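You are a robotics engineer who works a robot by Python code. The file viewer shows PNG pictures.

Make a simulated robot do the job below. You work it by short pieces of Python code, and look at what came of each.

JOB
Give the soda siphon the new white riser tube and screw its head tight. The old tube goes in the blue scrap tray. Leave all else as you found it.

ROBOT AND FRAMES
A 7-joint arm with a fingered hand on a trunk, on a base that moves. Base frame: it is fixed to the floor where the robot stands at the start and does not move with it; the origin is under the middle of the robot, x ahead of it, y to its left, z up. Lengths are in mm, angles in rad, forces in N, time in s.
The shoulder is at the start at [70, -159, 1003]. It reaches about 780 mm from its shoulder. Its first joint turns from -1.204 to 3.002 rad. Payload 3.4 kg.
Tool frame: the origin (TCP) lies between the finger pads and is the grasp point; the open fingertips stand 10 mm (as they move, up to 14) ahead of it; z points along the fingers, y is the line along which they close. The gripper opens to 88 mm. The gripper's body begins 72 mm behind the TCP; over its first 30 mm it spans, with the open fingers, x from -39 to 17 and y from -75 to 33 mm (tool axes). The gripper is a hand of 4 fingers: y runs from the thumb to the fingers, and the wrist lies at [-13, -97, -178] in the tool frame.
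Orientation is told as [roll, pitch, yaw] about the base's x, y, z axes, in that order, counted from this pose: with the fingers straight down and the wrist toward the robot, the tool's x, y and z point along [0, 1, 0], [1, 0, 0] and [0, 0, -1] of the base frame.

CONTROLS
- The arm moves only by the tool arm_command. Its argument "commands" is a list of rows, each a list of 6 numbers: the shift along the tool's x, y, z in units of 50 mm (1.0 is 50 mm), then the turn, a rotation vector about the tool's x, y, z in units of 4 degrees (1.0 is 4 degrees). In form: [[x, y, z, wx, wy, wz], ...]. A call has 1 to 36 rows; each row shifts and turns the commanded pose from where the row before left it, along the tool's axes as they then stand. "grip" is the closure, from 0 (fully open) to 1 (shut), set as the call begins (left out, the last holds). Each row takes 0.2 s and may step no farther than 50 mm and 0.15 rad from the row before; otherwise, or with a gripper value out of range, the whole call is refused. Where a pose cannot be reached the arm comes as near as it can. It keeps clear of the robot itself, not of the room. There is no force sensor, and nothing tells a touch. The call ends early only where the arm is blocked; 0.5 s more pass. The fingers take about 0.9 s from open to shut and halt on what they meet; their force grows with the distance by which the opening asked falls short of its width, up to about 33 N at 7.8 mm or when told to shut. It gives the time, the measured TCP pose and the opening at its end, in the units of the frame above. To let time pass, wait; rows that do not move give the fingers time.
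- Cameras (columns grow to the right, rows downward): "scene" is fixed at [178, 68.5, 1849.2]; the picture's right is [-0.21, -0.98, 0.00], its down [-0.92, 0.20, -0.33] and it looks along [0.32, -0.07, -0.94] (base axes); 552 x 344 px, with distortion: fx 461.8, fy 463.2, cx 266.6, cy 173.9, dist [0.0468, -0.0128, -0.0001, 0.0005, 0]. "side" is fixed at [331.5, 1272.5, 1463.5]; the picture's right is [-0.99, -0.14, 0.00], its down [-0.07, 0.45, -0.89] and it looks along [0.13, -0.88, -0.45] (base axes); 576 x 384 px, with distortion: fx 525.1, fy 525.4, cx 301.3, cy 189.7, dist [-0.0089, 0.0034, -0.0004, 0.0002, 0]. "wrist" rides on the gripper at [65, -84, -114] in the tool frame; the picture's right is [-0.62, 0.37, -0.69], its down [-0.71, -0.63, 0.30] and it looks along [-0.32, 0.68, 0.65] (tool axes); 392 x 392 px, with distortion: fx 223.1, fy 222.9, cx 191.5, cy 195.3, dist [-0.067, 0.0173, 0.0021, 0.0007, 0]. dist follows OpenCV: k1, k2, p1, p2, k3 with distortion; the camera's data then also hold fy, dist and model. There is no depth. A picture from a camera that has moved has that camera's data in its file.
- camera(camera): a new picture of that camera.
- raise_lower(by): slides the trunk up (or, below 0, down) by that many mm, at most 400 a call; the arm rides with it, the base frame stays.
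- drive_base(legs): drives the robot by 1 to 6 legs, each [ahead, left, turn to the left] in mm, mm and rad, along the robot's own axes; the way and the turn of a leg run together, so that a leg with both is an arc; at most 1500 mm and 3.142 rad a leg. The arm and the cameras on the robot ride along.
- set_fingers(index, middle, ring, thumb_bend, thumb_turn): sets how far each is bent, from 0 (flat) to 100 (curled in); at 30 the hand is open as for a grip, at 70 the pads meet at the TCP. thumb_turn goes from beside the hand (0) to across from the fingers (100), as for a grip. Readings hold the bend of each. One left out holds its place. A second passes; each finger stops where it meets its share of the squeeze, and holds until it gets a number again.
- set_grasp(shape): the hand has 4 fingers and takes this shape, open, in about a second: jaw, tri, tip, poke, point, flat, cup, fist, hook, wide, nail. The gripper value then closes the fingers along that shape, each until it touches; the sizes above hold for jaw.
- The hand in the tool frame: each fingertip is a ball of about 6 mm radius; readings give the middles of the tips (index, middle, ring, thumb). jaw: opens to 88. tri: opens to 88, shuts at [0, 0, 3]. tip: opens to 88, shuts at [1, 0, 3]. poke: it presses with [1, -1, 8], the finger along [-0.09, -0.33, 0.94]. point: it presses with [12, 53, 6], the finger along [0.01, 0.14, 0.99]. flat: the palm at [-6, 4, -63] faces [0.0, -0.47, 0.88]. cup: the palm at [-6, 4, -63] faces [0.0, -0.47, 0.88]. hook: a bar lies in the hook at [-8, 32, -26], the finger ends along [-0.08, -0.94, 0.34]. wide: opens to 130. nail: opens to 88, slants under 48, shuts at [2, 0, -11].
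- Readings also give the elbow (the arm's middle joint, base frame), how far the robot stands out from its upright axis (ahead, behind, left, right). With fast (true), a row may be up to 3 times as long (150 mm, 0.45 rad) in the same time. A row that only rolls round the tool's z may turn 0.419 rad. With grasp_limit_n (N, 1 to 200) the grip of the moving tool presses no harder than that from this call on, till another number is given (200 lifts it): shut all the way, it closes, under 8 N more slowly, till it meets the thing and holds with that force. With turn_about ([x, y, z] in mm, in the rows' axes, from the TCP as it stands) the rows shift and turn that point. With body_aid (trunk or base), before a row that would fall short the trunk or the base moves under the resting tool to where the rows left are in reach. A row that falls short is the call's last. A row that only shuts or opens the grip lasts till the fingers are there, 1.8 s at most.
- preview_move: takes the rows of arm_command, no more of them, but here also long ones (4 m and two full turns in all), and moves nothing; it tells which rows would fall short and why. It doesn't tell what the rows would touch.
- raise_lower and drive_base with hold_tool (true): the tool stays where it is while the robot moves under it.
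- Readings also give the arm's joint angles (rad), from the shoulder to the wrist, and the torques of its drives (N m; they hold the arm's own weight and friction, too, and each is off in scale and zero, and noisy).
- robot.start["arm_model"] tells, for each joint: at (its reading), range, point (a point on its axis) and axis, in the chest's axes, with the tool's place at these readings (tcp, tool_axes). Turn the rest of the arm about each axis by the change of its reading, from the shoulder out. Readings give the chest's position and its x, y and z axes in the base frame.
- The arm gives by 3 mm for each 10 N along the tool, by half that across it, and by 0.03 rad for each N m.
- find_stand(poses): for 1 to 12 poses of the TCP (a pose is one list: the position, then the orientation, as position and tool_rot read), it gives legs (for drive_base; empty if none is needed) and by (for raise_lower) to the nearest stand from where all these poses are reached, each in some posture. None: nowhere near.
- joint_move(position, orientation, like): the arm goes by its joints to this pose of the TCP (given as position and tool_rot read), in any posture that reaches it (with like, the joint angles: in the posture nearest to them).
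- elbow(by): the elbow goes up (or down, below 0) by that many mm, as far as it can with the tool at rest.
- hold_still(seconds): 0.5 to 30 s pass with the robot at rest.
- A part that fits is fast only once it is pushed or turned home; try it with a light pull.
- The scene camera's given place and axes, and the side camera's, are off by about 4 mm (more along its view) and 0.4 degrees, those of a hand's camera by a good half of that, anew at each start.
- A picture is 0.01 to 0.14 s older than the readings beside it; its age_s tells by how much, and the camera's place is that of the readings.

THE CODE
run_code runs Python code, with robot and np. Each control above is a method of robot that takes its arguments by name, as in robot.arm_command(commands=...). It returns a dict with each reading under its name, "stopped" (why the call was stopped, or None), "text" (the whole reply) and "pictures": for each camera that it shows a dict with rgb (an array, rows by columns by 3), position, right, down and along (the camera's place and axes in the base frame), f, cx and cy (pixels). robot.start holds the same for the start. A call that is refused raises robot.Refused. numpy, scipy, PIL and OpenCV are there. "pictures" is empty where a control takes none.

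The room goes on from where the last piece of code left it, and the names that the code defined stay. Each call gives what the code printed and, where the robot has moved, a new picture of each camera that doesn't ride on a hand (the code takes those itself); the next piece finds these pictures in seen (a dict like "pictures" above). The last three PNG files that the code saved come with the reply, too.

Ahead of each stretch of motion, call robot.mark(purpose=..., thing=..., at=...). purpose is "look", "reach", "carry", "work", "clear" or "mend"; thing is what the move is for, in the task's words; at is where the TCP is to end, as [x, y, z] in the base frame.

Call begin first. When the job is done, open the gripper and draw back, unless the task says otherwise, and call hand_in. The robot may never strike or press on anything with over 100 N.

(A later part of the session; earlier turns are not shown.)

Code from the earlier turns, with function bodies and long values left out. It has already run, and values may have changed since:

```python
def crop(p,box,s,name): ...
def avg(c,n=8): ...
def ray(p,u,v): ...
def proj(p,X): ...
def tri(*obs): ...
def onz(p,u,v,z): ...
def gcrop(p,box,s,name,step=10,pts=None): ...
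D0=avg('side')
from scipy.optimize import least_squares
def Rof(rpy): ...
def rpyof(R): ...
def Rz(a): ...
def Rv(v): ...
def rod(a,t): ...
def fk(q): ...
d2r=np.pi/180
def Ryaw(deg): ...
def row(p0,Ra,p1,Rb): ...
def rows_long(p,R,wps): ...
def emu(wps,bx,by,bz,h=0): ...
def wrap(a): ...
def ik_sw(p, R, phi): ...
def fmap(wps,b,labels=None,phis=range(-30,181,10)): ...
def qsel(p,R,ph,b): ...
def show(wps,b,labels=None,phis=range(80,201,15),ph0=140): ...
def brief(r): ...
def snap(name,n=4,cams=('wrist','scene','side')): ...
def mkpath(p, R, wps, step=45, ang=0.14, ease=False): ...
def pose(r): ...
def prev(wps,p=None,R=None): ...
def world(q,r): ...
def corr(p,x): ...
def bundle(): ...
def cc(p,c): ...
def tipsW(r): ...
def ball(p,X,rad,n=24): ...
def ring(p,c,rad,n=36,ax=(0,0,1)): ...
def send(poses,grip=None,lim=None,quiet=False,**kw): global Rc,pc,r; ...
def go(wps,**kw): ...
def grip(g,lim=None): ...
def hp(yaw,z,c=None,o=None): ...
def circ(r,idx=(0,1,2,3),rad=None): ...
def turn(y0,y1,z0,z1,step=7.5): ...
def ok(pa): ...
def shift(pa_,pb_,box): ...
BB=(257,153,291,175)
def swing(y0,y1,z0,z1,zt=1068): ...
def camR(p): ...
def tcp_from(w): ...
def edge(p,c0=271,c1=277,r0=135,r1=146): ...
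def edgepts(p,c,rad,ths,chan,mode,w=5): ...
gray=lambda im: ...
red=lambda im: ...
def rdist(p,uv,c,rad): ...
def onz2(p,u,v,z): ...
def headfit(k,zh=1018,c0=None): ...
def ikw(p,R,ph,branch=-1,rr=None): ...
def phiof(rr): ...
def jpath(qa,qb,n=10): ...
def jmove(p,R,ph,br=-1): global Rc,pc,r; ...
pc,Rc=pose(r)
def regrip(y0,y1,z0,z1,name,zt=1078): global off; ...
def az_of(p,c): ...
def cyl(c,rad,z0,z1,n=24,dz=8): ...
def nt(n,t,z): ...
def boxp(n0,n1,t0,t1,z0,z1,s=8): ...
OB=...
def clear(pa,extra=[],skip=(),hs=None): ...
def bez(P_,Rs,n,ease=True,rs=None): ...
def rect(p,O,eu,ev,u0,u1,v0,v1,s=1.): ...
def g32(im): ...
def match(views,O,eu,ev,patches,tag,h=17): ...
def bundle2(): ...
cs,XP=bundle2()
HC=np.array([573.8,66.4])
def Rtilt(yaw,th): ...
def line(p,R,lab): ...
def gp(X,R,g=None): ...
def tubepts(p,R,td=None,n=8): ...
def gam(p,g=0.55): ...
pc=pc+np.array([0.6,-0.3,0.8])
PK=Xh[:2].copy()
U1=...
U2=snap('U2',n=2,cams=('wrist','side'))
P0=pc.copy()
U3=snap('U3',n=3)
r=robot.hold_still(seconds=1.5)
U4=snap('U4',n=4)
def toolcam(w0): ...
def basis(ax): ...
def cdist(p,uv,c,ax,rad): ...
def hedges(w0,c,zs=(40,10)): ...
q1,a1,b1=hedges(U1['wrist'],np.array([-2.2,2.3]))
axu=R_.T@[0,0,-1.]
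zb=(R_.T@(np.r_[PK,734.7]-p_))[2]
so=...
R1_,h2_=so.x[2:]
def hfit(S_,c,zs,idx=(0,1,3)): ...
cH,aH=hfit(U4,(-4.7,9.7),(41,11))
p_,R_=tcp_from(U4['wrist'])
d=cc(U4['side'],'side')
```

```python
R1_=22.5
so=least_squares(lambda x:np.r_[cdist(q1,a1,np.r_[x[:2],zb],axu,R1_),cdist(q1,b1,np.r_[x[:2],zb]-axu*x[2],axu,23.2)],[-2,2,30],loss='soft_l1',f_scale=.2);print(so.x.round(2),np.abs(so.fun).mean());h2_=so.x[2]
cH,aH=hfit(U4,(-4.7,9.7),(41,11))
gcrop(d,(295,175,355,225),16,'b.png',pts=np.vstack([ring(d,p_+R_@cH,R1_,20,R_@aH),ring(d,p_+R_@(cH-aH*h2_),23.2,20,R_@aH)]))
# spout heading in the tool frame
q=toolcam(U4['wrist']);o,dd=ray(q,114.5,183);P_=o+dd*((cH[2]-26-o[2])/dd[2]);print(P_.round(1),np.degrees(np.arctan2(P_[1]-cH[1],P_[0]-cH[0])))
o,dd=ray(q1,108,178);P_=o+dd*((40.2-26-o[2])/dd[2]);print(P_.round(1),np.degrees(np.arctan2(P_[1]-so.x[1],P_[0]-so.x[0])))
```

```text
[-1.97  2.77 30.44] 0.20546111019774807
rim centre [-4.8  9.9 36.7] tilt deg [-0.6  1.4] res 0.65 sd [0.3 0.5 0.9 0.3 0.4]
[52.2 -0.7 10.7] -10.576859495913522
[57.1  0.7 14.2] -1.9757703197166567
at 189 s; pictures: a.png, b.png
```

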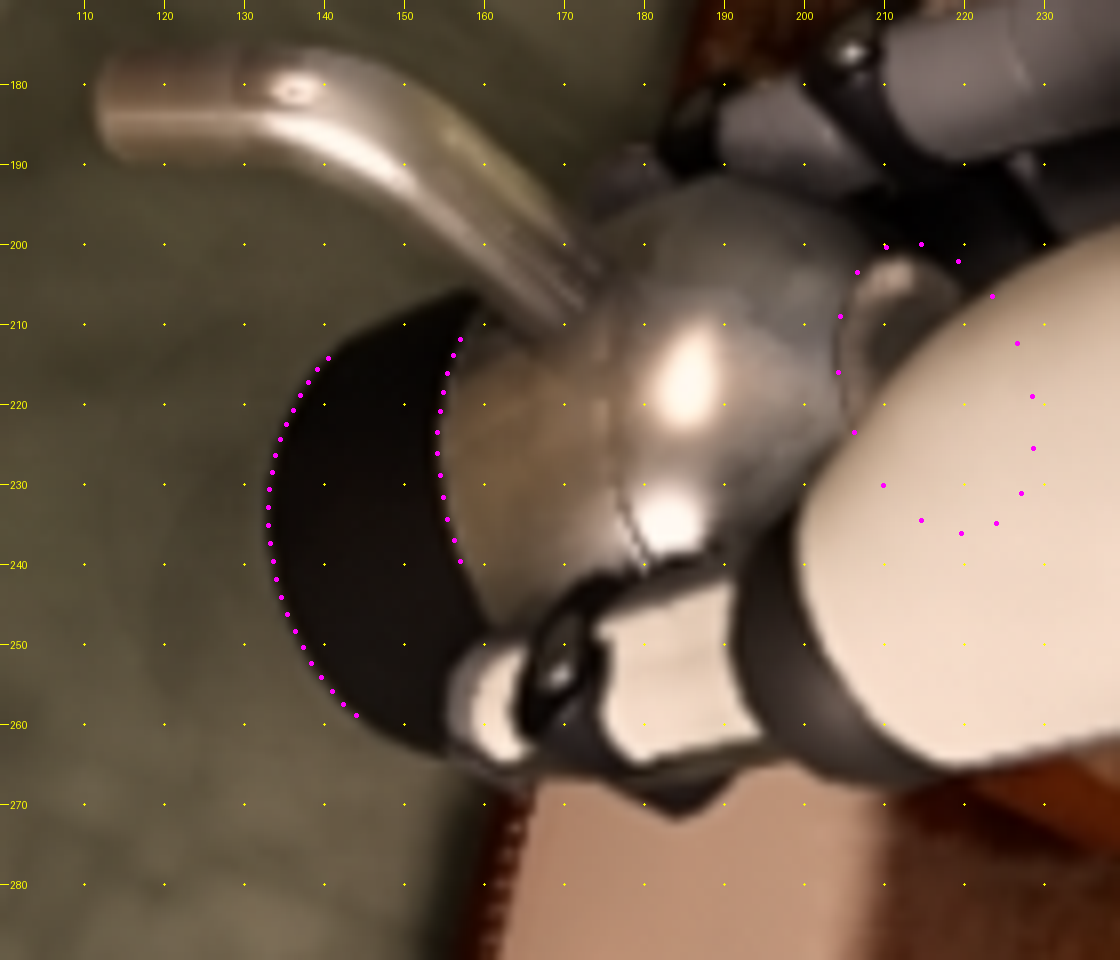

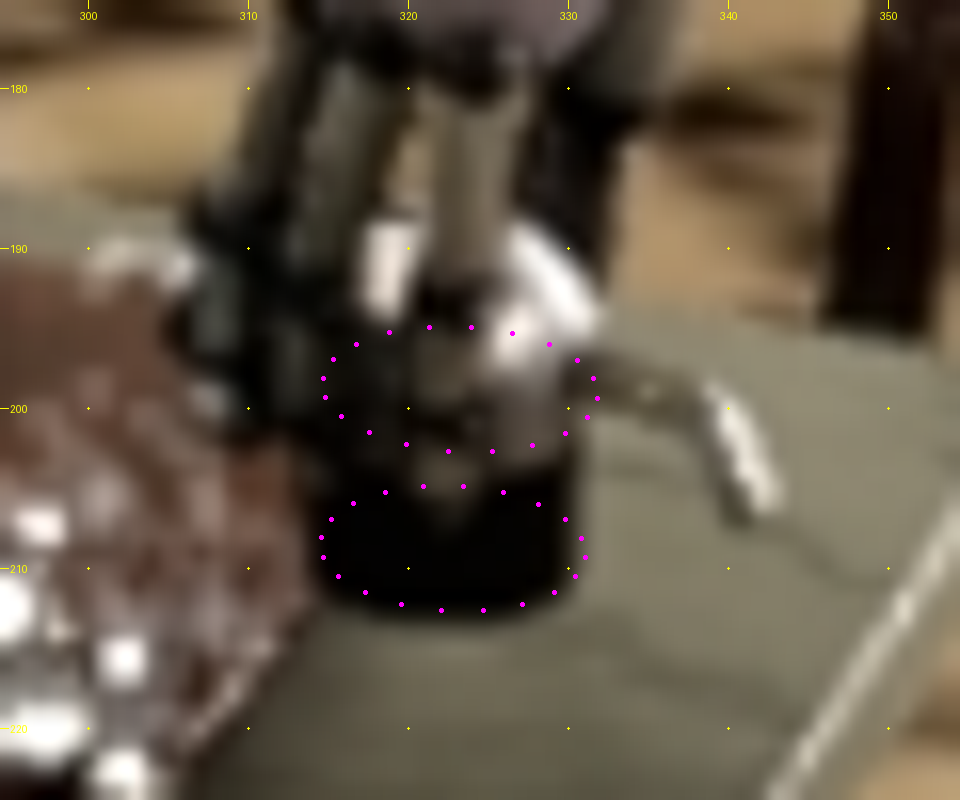

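```python
cH=np.array([-5.3,10.3,37.5]);aH=np.array([-0.9*d2r,1.0*d2r,1]);aH/=np.linalg.norm(aH)
def hq(yaw,zr,c=None):
    c=HC if c is None else c
    Q=Rv(np.cross(aH,[0,0,1.]));R=Ryaw(yaw)@Q
    return (np.r_[c,zr]-R@cH,R)
e=hq(86,1026)
pa=bez([pc,[pc[0]-10,pc[1]-3,1080],[490,25,1150],e[0]+[0,0,35],e[0]],[Rc,Rc,e[1]],17,rs=[0,.4,1])
OB.pop('newtube',None);OB.pop('head',None);OB['flange']=cyl(HC,14.2,1007,1019,dz=6)
headS=[((-5,10,18),27),((52,0,10),8),((-57,20,5),6)]
clear(pa[:-2],headS)
if ok(pa+[hq(86,993)]+[hq(a,993) for a in range(66,-80,-20)]):
    robot.mark(purpose='carry',thing='siphon head',at=list(hq(86,994)[0]))
    send(pa);circ(r,idx=(0,1,3),rad=26.8);print(phiof(r))
    U5=snap('U5',n=4);U5['r']=r
    print(shift(U4['wrist'],U5['wrist'],(140,210,175,240)))
    w,s,d=[cc(U5[c],c) for c in ('wrist','scene','side')];p_,R_=tcp_from(U5['wrist']);print((p_+R_@cH).round(1))
    gcrop(w,(90,170,230,300),8,'a.png',pts=np.vstack([ring(w,(*HC,1006.7),17),ring(w,p_+R_@cH,22.5,36,R_@aH)]));gcrop(d,(250,100,300,148),20,'b.png',pts=np.vstack([ring(d,(*HC,1006.7),17,16),ring(d,(*HC,1026),22.5,16)]));gcrop(s,(200,100,255,150),18,'c.png',pts=np.vstack([ring(s,(*HC,1026),22.5,16)]))
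```

```text
max step 30.6 0.058
{'bottle': (28, 4, (-28, 50, -30)), 'stand': (42, 2, (-13, -64, -134)), 'card': (169, 0, (-57, 20, 5)), 'tray': (198, 0, (5, 50, 0)), 'flange': (24, 14, (-5, 10, 18)), 'table': (44, 0)}
t 193.4 pos [567.6, 58.6, 1064.2] rot [0.9, 1.0, 85.9] gap 36.6 dev [-0.8  1.5  0.4] [-0.   0.  -0.1]
   q [2.347, 0.737, 0.506, 1.597, -0.286, -1.1, -1.62] tq [11.02, -3.24, 5.13, -2.13, 0.53, -0.04, 0.0] chestz 1215.0
tips [[10.5, 31.4, 7.0], [-11.8, 35.0, 9.0], [-23.0, 41.9, 0.1], [-6.0, -16.2, 5.2]] 
 circle [-4.7  9.7 25. ] res [-0.3 -0.6 -0.8] world [ 573.    68.  1063.9]
130.67047130606673
(0.43, 0.02, 0.926)
[ 574.4   64.9 1024.4]
at 193 s; pictures: scene, side, a.png, b.png, c.png
```

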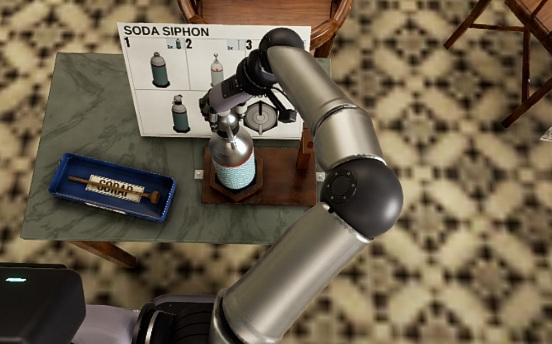

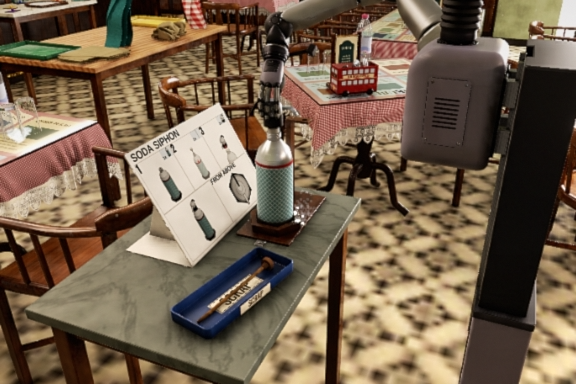

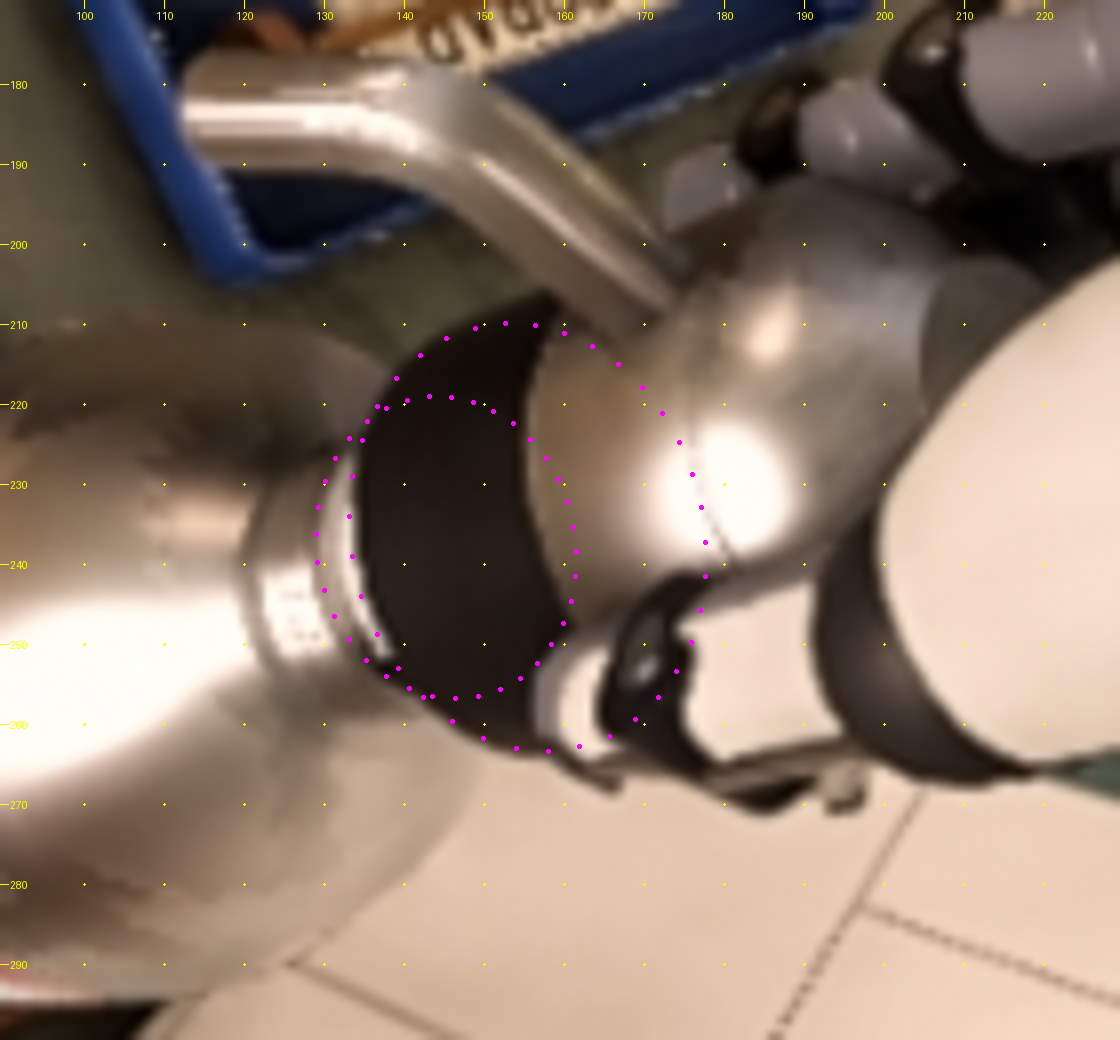

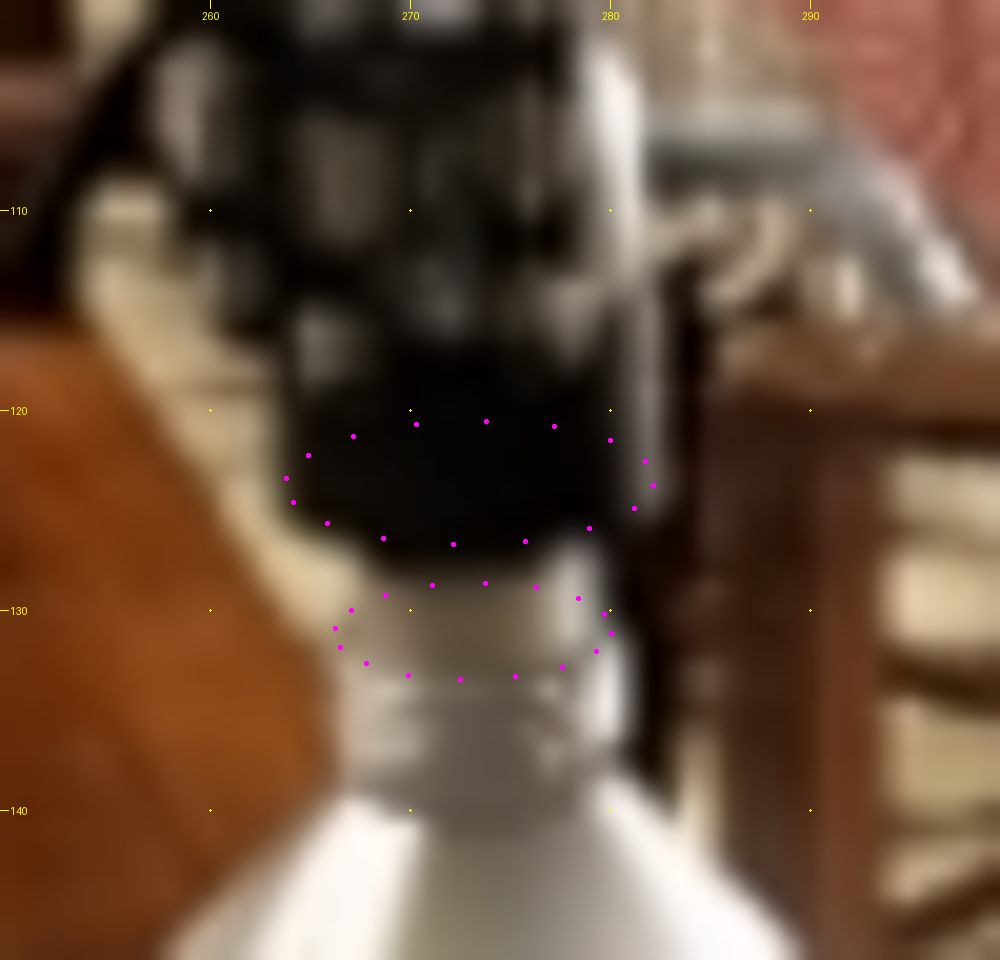

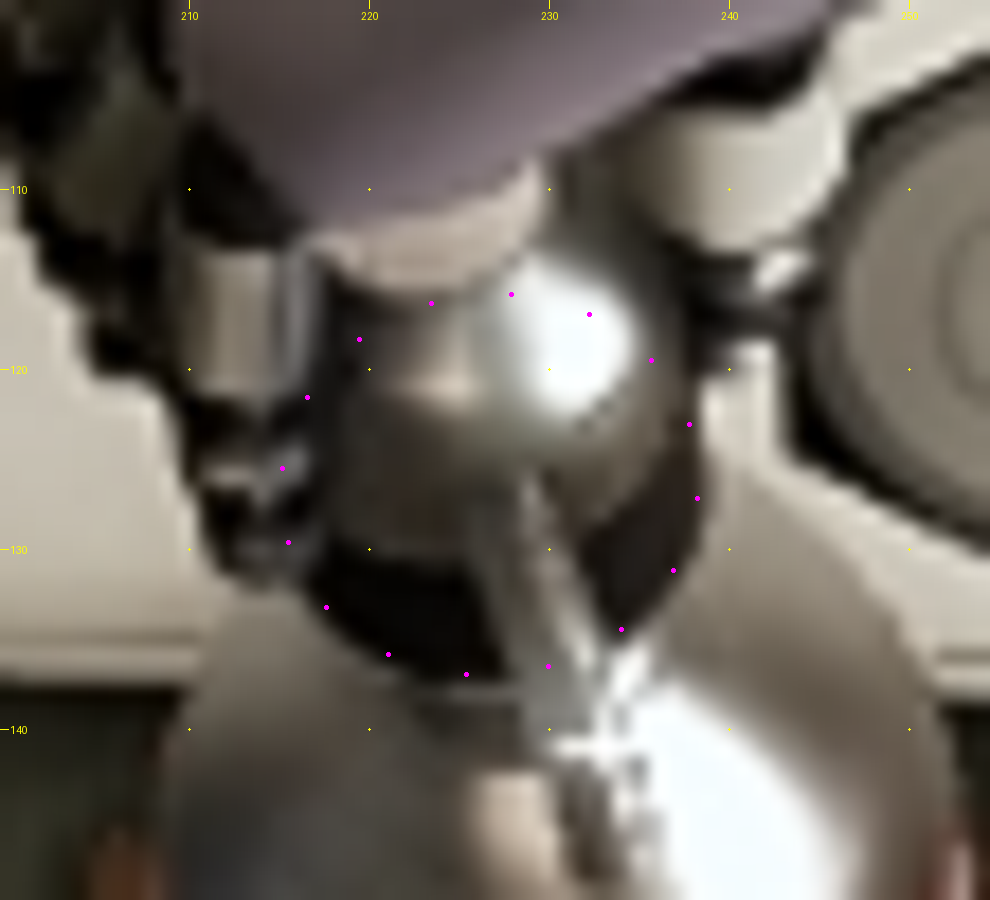

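```python
send([hq(86,z) for z in (1021,1016,1011,1007,1004)])
dz=r['position'][2]-pc[2]
U6=snap('U6',n=1,cams=('wrist','side'));U6['r']=r;print(edge(U6['side'],r0=130,r1=141),shift(D0,U6['side'],BB))
if dz<2.2:
    send([hq(86,z) for z in (1001,998,995)]);circ(r,idx=(0,1,3),rad=26.8)
U7=snap('U7',n=3);U7['r']=r;print(edge(U7['side'],r0=133),shift(D0,U7['side'],BB));headfit('U7',1024)
crop(U7['wrist'],(0,120,330,340),3,'a.png');crop(U7['side'],(235,90,320,175),11,'b.png')
```

```text
t 194.9 pos [568.7, 57.8, 1041.5] rot [0.9, 1.0, 85.9] gap 36.6 dev [ 0.3  0.7 -0.3] [-0.   0.  -0.1]
   q [2.299, 0.737, 0.506, 1.599, -0.291, -1.056, -1.646] tq [11.11, -3.46, 4.64, -2.01, 0.49, 0.03, 0.0] chestz 1215.0
136.19 (0.32, -0.19, 0.942)
t 195.8 pos [568.2, 57.7, 1035.7] rot [0.7, 0.9, 85.8] gap 36.6 dev [-0.2  0.6  2.9] [ 0.1 -0.2 -0.2]
   q [2.286, 0.742, 0.506, 1.602, -0.293, -1.044, -1.656] tq [7.49, -4.45, 3.9, -1.16, 0.26, 0.44, -0.07] chestz 1214.5
tips [[10.5, 31.4, 7.0], [-11.8, 35.0, 9.0], [-23.0, 41.9, 0.1], [-6.0, -16.2, 5.2]] 
 circle [-4.7  9.7 25. ] res [-0.3 -0.6 -0.8] world [ 573.6   67.1 1035.5]
138.25 (0.12, -0.12, 0.956)
U7 head xy [577.2  68.7] z 1021.7 ring z 923.1 diff 98.6 rms 0.2
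at 196 s; pictures: scene, side, a.png, b.png
```

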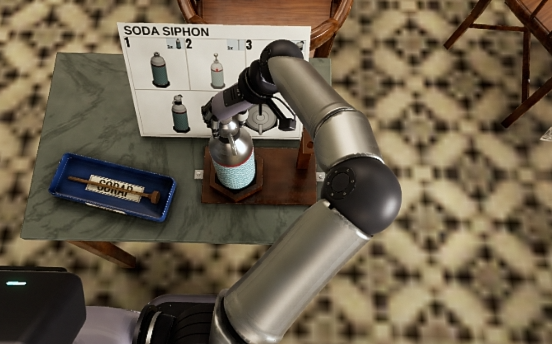

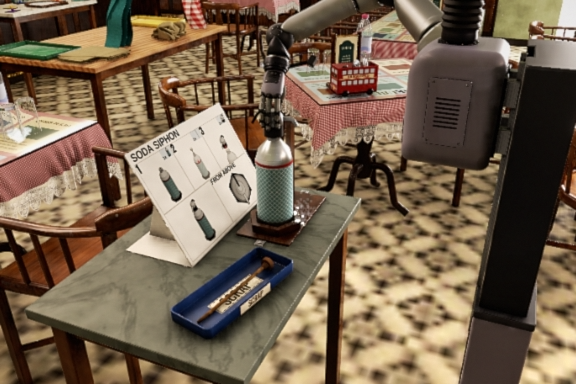

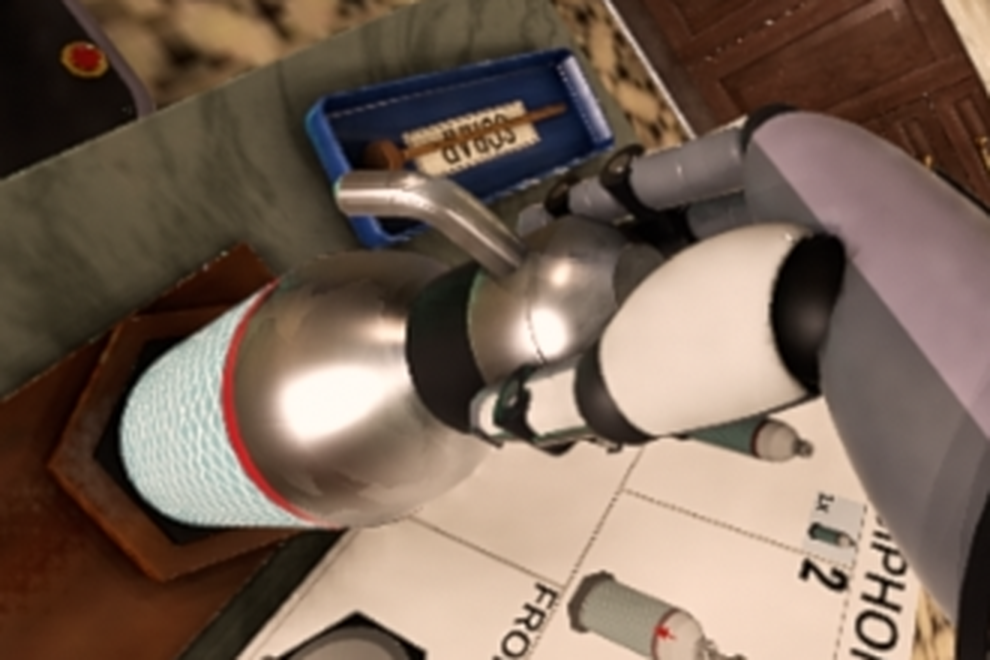

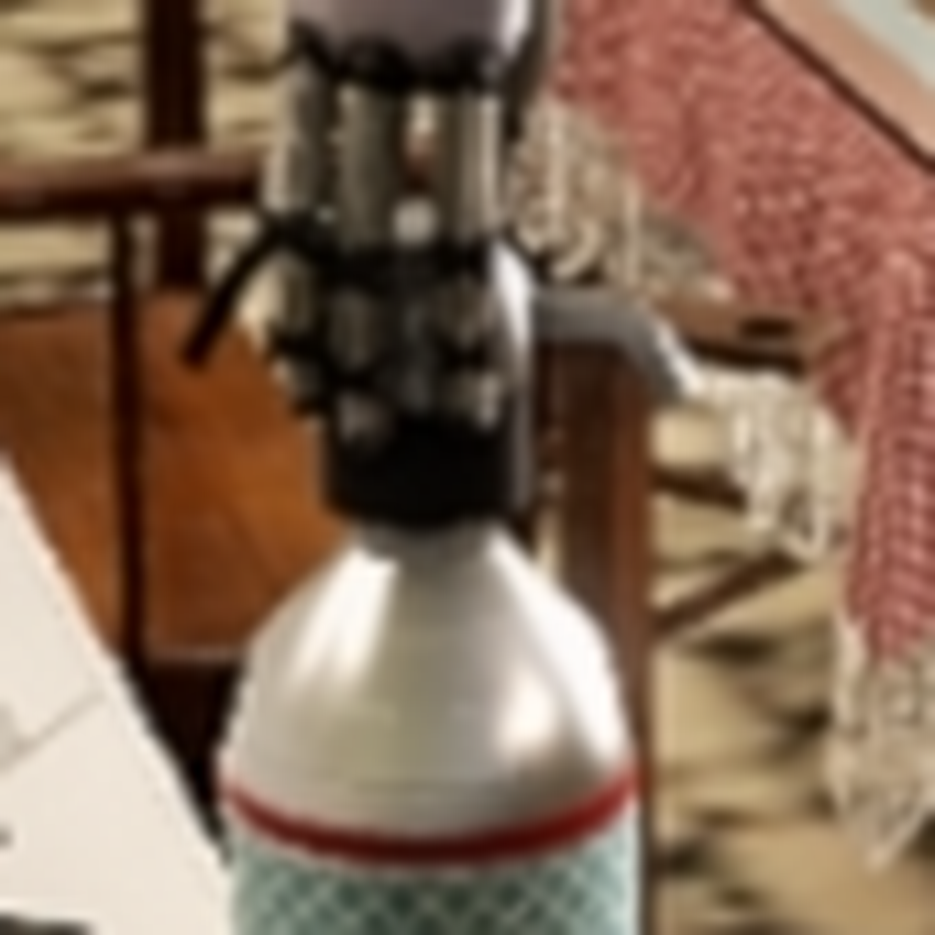

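```python
n=23;pa=[hq(86-166*i/n,995.6-1.6*i/n) for i in range(1,n+1)]
robot.mark(purpose='work',thing='siphon head',at=list(pa[-1][0]))
if ok(pa):
    send(pa);circ(r,idx=(0,1,3),rad=26.8);print(phiof(r))
    U8=snap('U8',n=2,cams=('wrist','side'));U8['r']=r;print(edge(U8['side'],r0=133),shift(D0,U8['side'],BB));headfit('U8',1021)
    send([hq(-80,997),hq(-80,999.5)])
    U9=snap('U9',n=2,cams=('wrist','side'));U9['r']=r;print(edge(U9['side'],r0=133),shift(D0,U9['side'],BB));headfit('U9',1021)
    print('ring in wrist',shift(U8['wrist'],U9['wrist'],(55,225,95,285)))
    crop(U9['wrist'],(0,120,330,340),3,'a.png');crop(U9['side'],(235,90,320,175),11,'b.png')
```

```text
t 201.8 pos [578.5, 78.2, 1035.4] rot [0.8, 0.7, -80.2] gap 36.2 dev [1.7 1.5 3.6] [-0.3  0.1 -0.2]
   q [2.517, 0.089, 0.407, 1.951, 1.909, 1.009, -0.791] tq [6.33, 0.92, 1.02, 0.21, 0.84, -0.05, -0.03] chestz 1211.6
tips [[11.1, 32.4, 5.3], [-11.8, 36.8, 8.4], [-23.0, 41.9, 0.1], [-7.4, -15.8, 4.0]] 
 circle [-4.9 10.9 25. ] res [0. 0. 0.] world [ 575.5   66.6 1035.2]
162.76006708691165
139.45 (0.63, -0.23, 0.941)
U8 head xy [572.5  63.7] z 1021.6 ring z 923.0 diff 98.55 rms 0.13
t 202.9 pos [577.5, 78.3, 1037.4] rot [0.7, 1.0, -80.2] gap 36.1 dev [0.7 1.6 0.1] [-0.1  0.2 -0.2]
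   q [2.522, 0.093, 0.408, 1.955, 1.915, 1.014, -0.796] tq [10.09, 0.61, 2.46, -3.47, -0.22, 0.12, 0.02] chestz 1211.9
138.9 (0.14, 0.14, 0.93)
U9 head xy [575.1  68.2] z 1020.6 ring z 923.1 diff 97.51 rms 0.81
ring in wrist (-3.71, 0.48, 0.984)
at 203 s; pictures: scene, side, a.png, b.png
```

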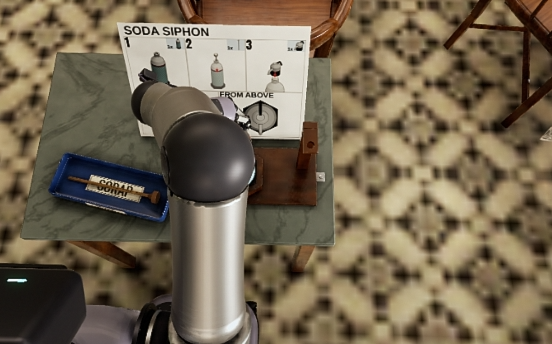

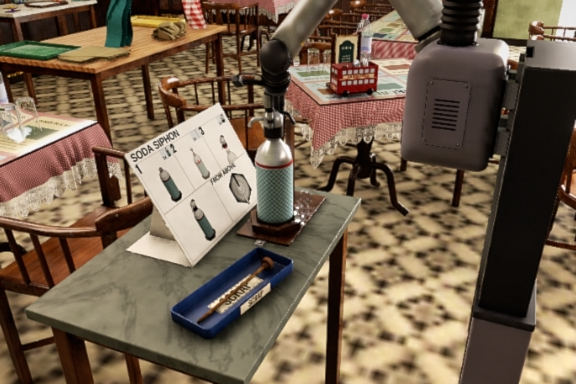

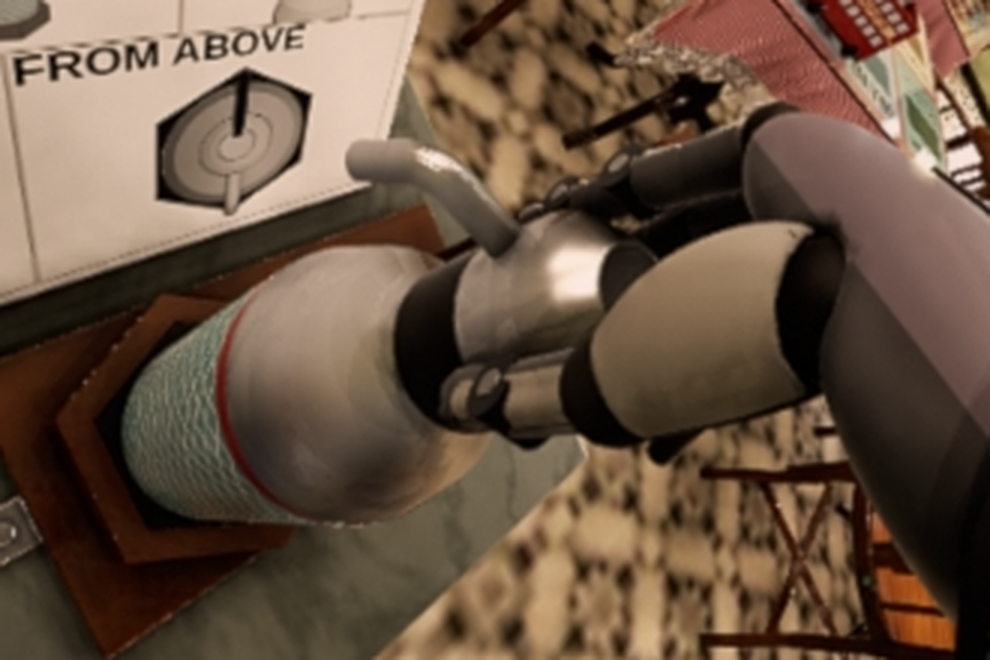

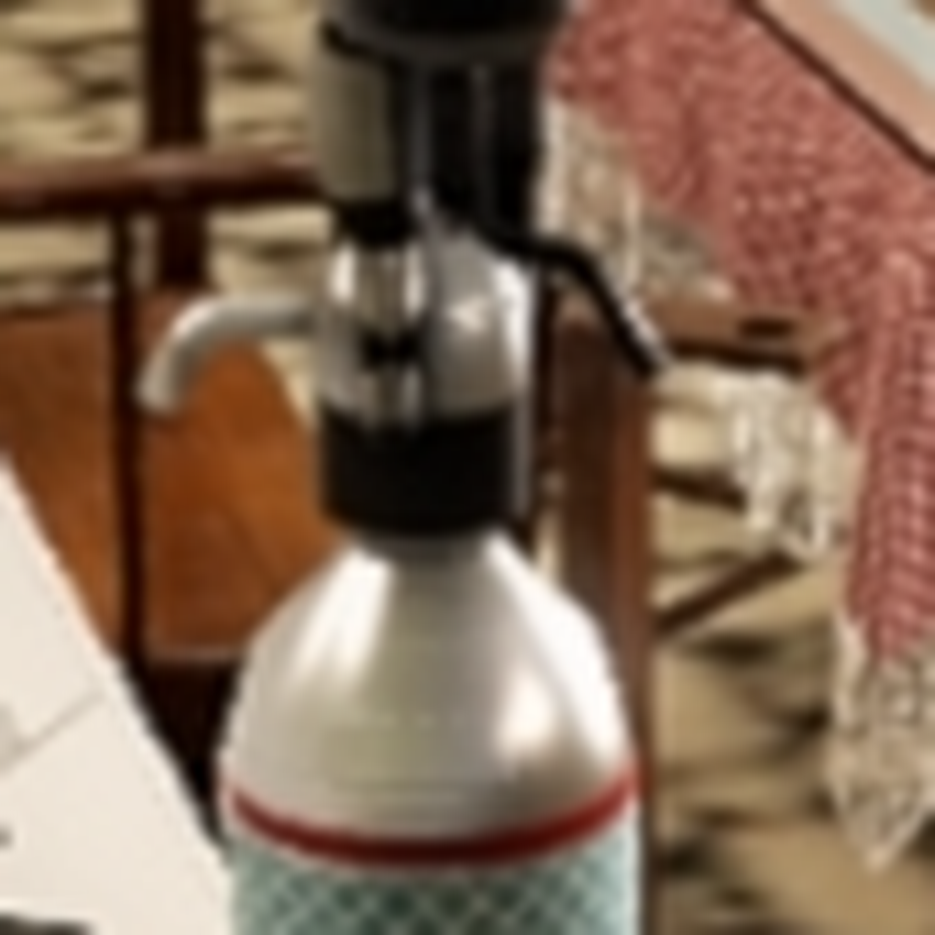

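```python
def spout_az(S_,uv,ztip,c=None):
    w=cc(S_['wrist'],'wrist');X=onz2(w,*uv,ztip);c=HC if c is None else c
    return round(np.degrees(np.arctan2(X[1]-c[1],X[0]-c[0])),1),round(np.linalg.norm(X[:2]-c),1)
print(spout_az(U9,(118,173.5),993+26), 'start spout az', np.degrees(np.arctan2(*(XP['headtop'][:2]-XP['levertip'][:2])[::-1])))
print(tri((cc(U9['wrist'],'wrist'),118,173.5),(cc(U9['side'],'side'),249,126)))
off=np.array([-4.7,0.2,0])
for y1 in (104,114,124):
    sw=[hp(-80,1080)]+[hp(a,1080) for a in np.linspace(-60,y1,9)]+[hp(y1,1032)]+[hp(a,1031) for a in np.linspace(y1-20,-70,10)]
    print(y1,end=' ');prev(sw)
```

```text
(np.float64(12.6), np.float64(60.8)) start spout az 166.14553566803045
(array([ 631.8,   81. , 1021.6]), [np.float64(1.2), np.float64(1.2)])
104 would fall short: row 7, 8, 9, 10, 11, 12, 13, 14, 15 (row 7: joint 7 at its end (1 is at the shoulder); short by 1.0 mm and 0.262 rad; another posture of the arm reaches the last pose; with body_aid the robot looks for a place from which the rows are in reach)
114 would fall short: row 7, 8, 9, 10, 11, 12, 13, 14, 15, 16 (row 7: joint 7 at its end (1 is at the shoulder); short by 2.0 mm and 0.349 rad; another posture of the arm reaches the last pose; with body_aid the robot looks for a place from which the rows are in reach)
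124 would fall short: row 6, 7, 8, 9, 10, 11, 12, 13, 14, 15, 16 (row 6: joint 7 at its end (1 is at the shoulder); short by 1.0 mm and 0.105 rad; another posture of the arm reaches the last pose; with body_aid the robot looks for a place from which the rows are in reach)
at 203 s; pictures: scene, side
```

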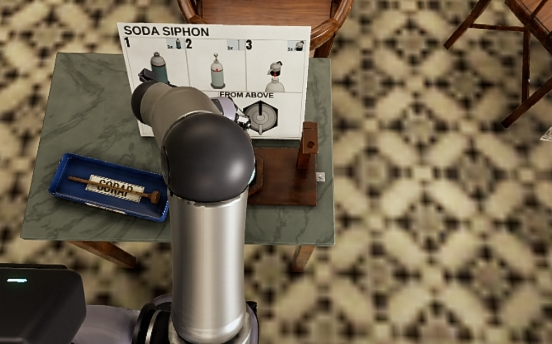

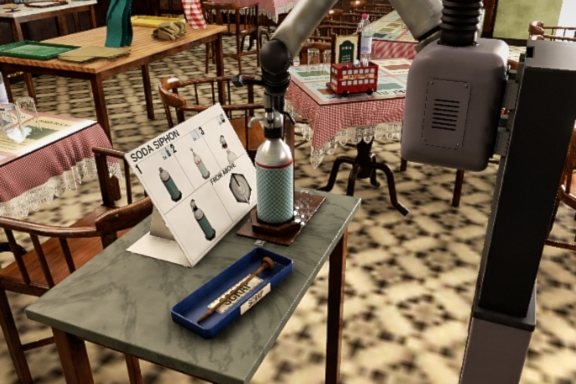

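```python
def swing2(y0,y1,z0,z1,zt=1078,lean=0,yc=10,wd=70):
    pa=swing(y0,y1,z0,z1,zt);n=len(pa);out=[]
    for i,(p,R) in enumerate(pa):
        y=y0+(y1-y0)*(i+1)/n;a=lean*np.cos(np.clip((y-yc)/wd,-1,1)*np.pi/2)**2
        out.append((p,R@Rv([a*d2r,0,0])))
    return out
for lean in (-16,-10,-5,5,10,16):
    sw=swing2(-80,124,1035,1032,lean=lean)
    print(lean,end=' ');prev(sw+[hp(a,1031) for a in np.linspace(104,-70,10)])
for y in (-40,-14,0,16,30,46):
    print(y,[ikw(*hp(y,z),ph,1)[0][4:].round(2) for z,ph in [(1032,163),(1078,163),(1078,140)]])
```

```text
-16 every row is in reach
-10 every row is in reach
-5 every row is in reach
5 would fall short: row 14, 15, 16, 17, 18, 19, 20, 21, 22, 23, 24, 25, 26, 27, 28, 29, 30 (row 14: joint 7 at its end (1 is at the shoulder); short by 0.0 mm and 0.122 rad; another posture of the arm reaches the last pose; with body_aid the robot looks for a place from which the rows are in reach)
10 would fall short: row 14, 15, 16, 17, 18, 19, 20, 21, 22, 23, 24, 25, 26, 27, 28, 29, 30 (row 14: joint 7 at its end (1 is at the shoulder); short by 0.0 mm and 0.122 rad; another posture of the arm reaches the last pose; with body_aid the robot looks for a place from which the rows are in reach)
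16 would fall short: row 14, 15, 16, 17, 18, 19, 20, 21, 22, 23, 24, 25, 26, 27, 28, 29, 30 (row 14: joint 7 at its end (1 is at the shoulder); short by 0.0 mm and 0.122 rad; another posture of the arm reaches the last pose; with body_aid the robot looks for a place from which the rows are in reach)
-40 [array([ 1.38,  0.61, -1.02]), array([ 1.62,  0.62, -1.28]), array([ 1.43,  0.96, -1.3 ])]
-14 [array([ 0.95,  0.3 , -1.1 ]), array([ 1.5 ,  0.27, -1.63]), array([ 1.4 ,  0.62, -1.73])]
0 [array([ 0.49,  0.13, -0.91]), array([ 2.01,  0.09, -2.39]), array([ 1.54,  0.43, -2.12])]
16 [array([-1.82,  0.12,  1.11]), array([-2.59,  0.19,  1.93]), array([ 2.07,  0.31, -2.91])]
30 [array([-2.26,  0.31,  1.32]), array([-2.52,  0.39,  1.63]), array([2.66, 0.36, 2.57])]
46 [array([-2.47,  0.52,  1.28]), array([-2.58,  0.61,  1.45]), array([2.97, 0.55, 2.03])]
at 203 s; pictures: scene, side
```

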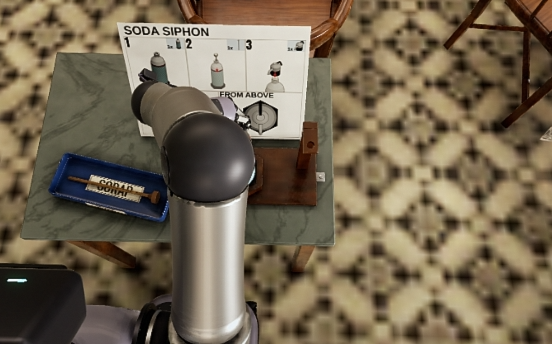

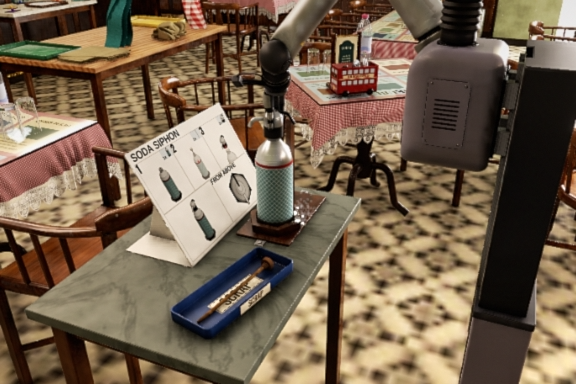

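```python
def regrip2(y0,y1,z0,z1,name,yend=-70,hold=None,leans=(0,-10,10,-16,16)):
    global off,pc
    h=[hp(y0,z0)] if hold is None else [hold]
    off=np.array([-4.2,0.2,0]);st=[hp(a,z1-1) for a in np.linspace(y1-25,yend,7)]
    for lean in leans:
        pa=h*3+swing2(y0,y1,z0,z1,zt=z1+46+abs(lean)*.6,lean=lean)
        if 'every row' in robot.preview_move(commands=rows_long(pc,Rc,pa+st))['text']: break
    else: print('no swing found');return None
    print('lean',lean)
    robot.mark(purpose='reach',thing='siphon head',at=list(hp(y1,z1)[0]))
    send(pa,grip=0.2)
    e=snap(name+'o',n=1,cams=('wrist','side'));e['r']=r
    p,R=tcp_from(e['wrist']);print('settled',(p-pc).round(1),(rpyof(R)/d2r).round(2),'phi',round(phiof(r)));headfit(name+'o',z1-11)
    grip(1);x=circ(r,rad=26.8);print(r['bend'])
    f=snap(name,n=2,cams=('wrist','side'));f['r']=r
    print('bottle',shift(D0,e['side'],BB),shift(D0,f['side'],BB),edge(e['side']))
    crop(f['wrist'],(0,120,330,340),3,'a.png');return x
x=regrip2(-80,124,1036,1032,'T2',hold=hq(-80,998),leans=(-10,-16))
```

```text
lean -10
t 209.1 pos [569.2, 66.5, 1030.5] rot [0.2, -0.2, 123.9] gap 68.9 dev [-1.2  2.6 -1.5] [ 0.1  0.3 -0.1]
   q [2.234, 0.314, 0.239, 1.346, 0.038, -1.415, -2.417] tq [11.5, -2.08, 2.32, -2.83, 0.22, -0.37, -0.05] chestz 1211.6
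settled [ 1.5 -1.  -2.4] [-2.0000e-02 -2.3000e-01  1.2387e+02] phi 158
T2o head xy [575.3  68. ] z 1020.5 ring z 923.1 diff 97.35 rms 0.35
t 211.7 pos [570.8, 63.7, 1029.0] rot [0.2, -0.3, 123.7] gap 30.8 dev [ 0.4 -0.2 -3. ] [ 0.2  0.4 -0.3]
   q [2.232, 0.314, 0.239, 1.347, 0.038, -1.414, -2.416] tq [14.07, -1.22, 3.09, -3.3, 0.72, -0.73, 0.06] chestz 1212.1
tips [[5.3, 24.3, 2.9], [-8.8, 26.4, 3.3], [-22.7, 20.8, -0.2], [1.7, -24.3, 3.3]] 
 circle [-6.3  0.2 25. ] res [-0.1 -0.5 -0.5 -1. ] world [ 575.9   67.4 1029. ]
[53.0, 52.0, 57.0, 55.0, 99.0]
bottle (0.24, -0.14, 0.953) (0.18, -0.07, 0.954) 138.94
at 212 s; pictures: scene, side, a.png
```

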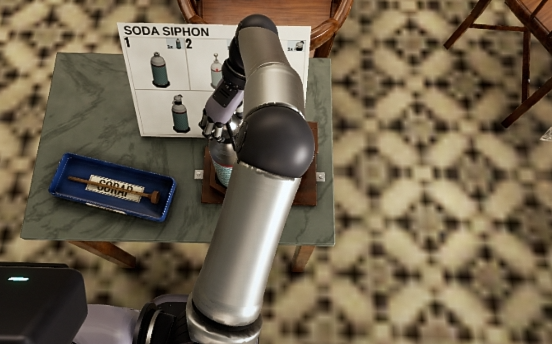

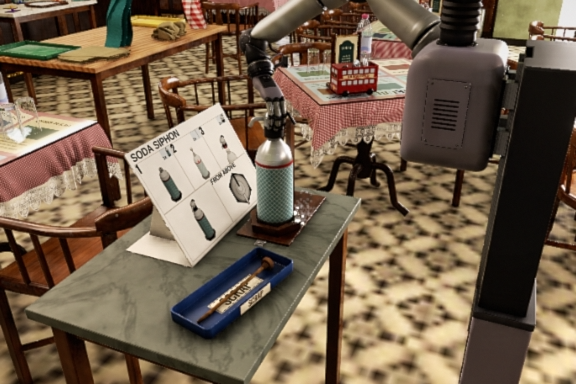

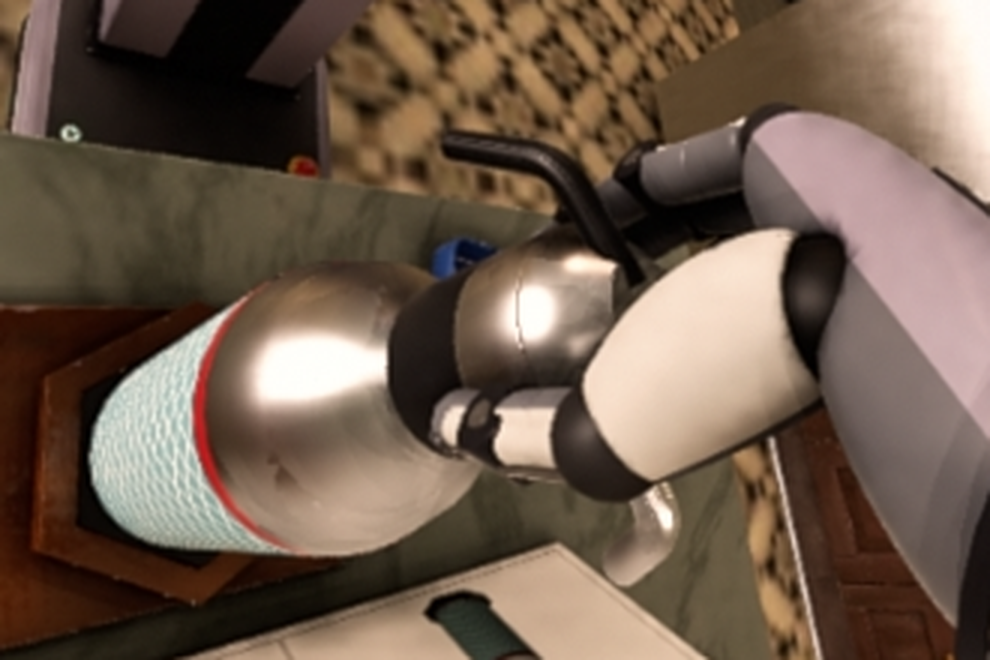

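```python
def stroke(y0,y1,z0,z1,name,x=None):
    global off
    if x is not None: off=np.array([0.6*x[0]+0.4*-4.2,x[1],0])
    pa=turn(y0,y1,z0,z1,step=8)
    robot.mark(purpose='work',thing='siphon head',at=list(pa[-1][0]))
    if not ok(pa): return False
    send(pa);circ(r,rad=26.8)
    f=snap(name,n=2,cams=('wrist','side'));f['r']=r;headfit(name,z1-11)
    print('phi',round(phiof(r)),'bottle',shift(D0,f['side'],BB),'edge',edge(f['side']))
    crop(f['wrist'],(0,120,330,340),3,'b.png');return True
stroke(124,-70,1031.5,1029.3,'T2e',x)
```

```text
t 217.3 pos [578.4, 70.1, 1027.6] rot [-0.1, -0.2, -70.2] gap 29.6 dev [-0.4  1.6 -1.7] [-0.2 -0.  -0.2]
   q [2.531, 0.115, 0.379, 2.018, 1.766, 0.927, -0.841] tq [11.02, -0.14, 2.89, -4.19, -0.31, 0.23, 0.05] chestz 1212.2
tips [[5.3, 24.3, 2.9], [-8.8, 26.4, 3.3], [-22.7, 20.8, -0.2], [1.0, -26.0, 3.7]] 
 circle [-5.9 -0.1 25. ] res [ 0.1 -0.1  0.  -0. ] world [ 572.8   68.2 1027.6]
T2e head xy [574.2  65.7] z 1019.8 ring z 923.1 diff 96.69 rms 0.17
phi 163 bottle (0.48, 0.03, 0.935) edge 139.71
at 217 s; pictures: scene, side, b.png
```

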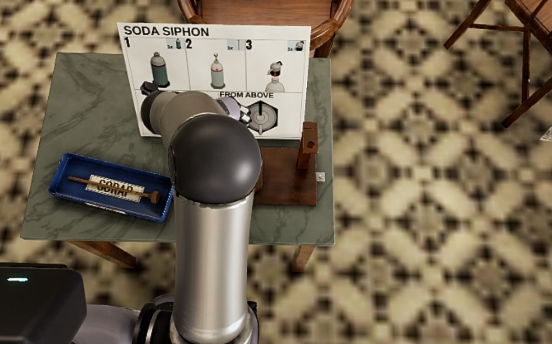

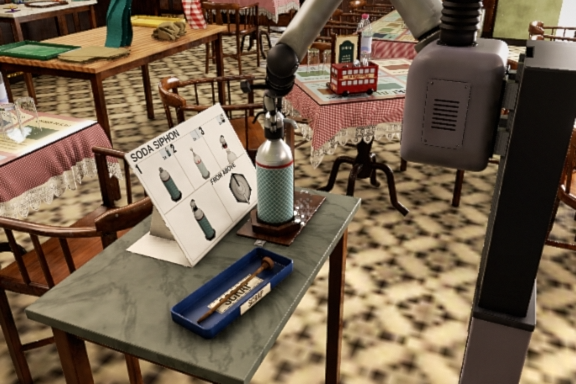

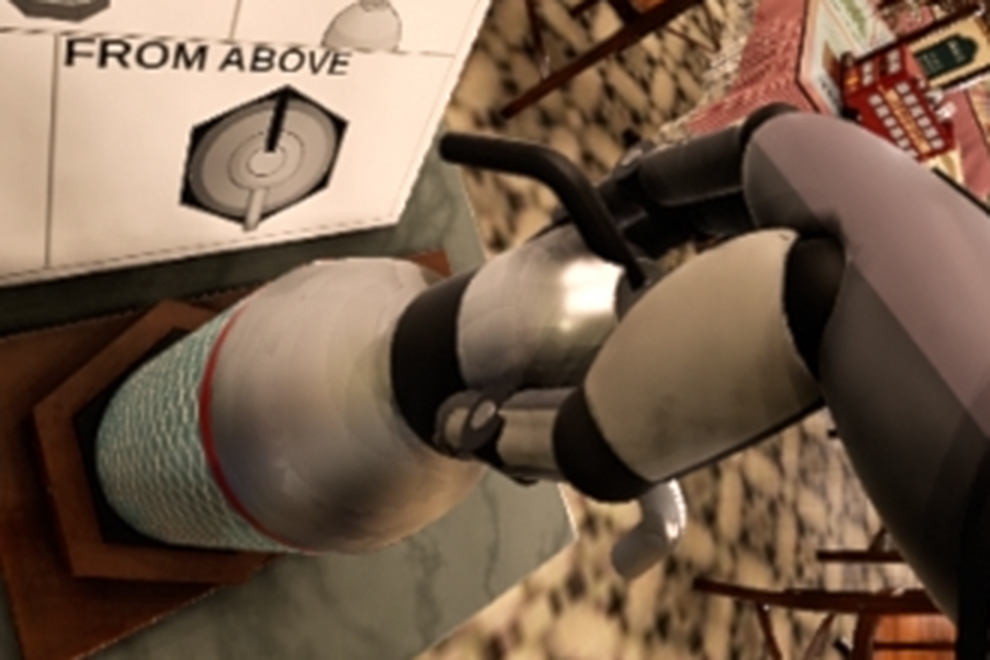

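```python
x=regrip2(-70,110,1029.5,1030.5,'T3',leans=(-10,-16,0,10))
if x is not None and abs(x[1])<6 and -9<x[0]<-1 and r['finger_gap']<45:
    stroke(110,-70,1030.3,1028.3,'T3e',x)
```

```text
lean -10
t 224.4 pos [568.8, 65.8, 1030.0] rot [0.4, -0.3, 109.4] gap 69.5 dev [-1.1  1.  -0.5] [ 0.1  0.5 -0.6]
   q [2.286, 0.37, 0.213, 1.438, 0.108, -1.278, -2.258] tq [11.15, -2.5, 2.64, -3.07, 0.35, -0.39, -0.03] chestz 1212.8
settled [ 0.2 -1.  -0.8] [  0.24  -0.21 109.53] phi 157
T3o head xy [574.2  68. ] z 1019.6 ring z 923.1 diff 96.52 rms 0.25
t 226.4 pos [571.0, 65.5, 1028.2] rot [0.4, -0.3, 109.4] gap 33.0 dev [ 1.1  0.7 -2.3] [ 0.1  0.5 -0.6]
   q [2.285, 0.368, 0.213, 1.436, 0.108, -1.278, -2.258] tq [12.9, -2.73, 3.23, -3.04, 0.79, -0.4, 0.03] chestz 1212.7
tips [[6.0, 25.1, 2.0], [-8.4, 25.7, 3.4], [-23.4, 19.6, 0.3], [1.3, -26.2, 3.2]] 
 circle [-4.6 -0.1 25. ] res [ 0.5 -0.8  0.4 -0. ] world [ 575.3   67.  1028.2]
[53.0, 52.0, 57.0, 55.0, 100.0]
bottle (0.64, -0.12, 0.937) (0.46, -0.01, 0.933) 139.65
t 231.7 pos [577.4, 69.8, 1025.7] rot [-0.2, 0.1, -70.6] gap 30.3 dev [-0.6  1.9 -2.6] [-0.   0.2 -0.6]
   q [2.519, 0.129, 0.386, 2.012, 1.756, 0.941, -0.84] tq [9.04, -0.25, 2.69, -2.69, -0.04, -0.06, 0.03] chestz 1212.4
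tips [[5.2, 24.2, 3.8], [-8.4, 25.7, 3.4], [-23.9, 20.7, -0.2], [0.0, -24.9, 2.2]] 
 circle [-7.  0. 25.] res [ 0.3 -1.1 -0.1 -0.9] world [ 570.8   67.5 1025.7]
T3e head xy [572.6  64.5] z 1017.3 ring z 923.1 diff 94.25 rms 0.2
phi 162 bottle (0.53, -0.09, 0.942) edge 140.37
at 232 s; pictures: scene, side, a.png, b.png
```

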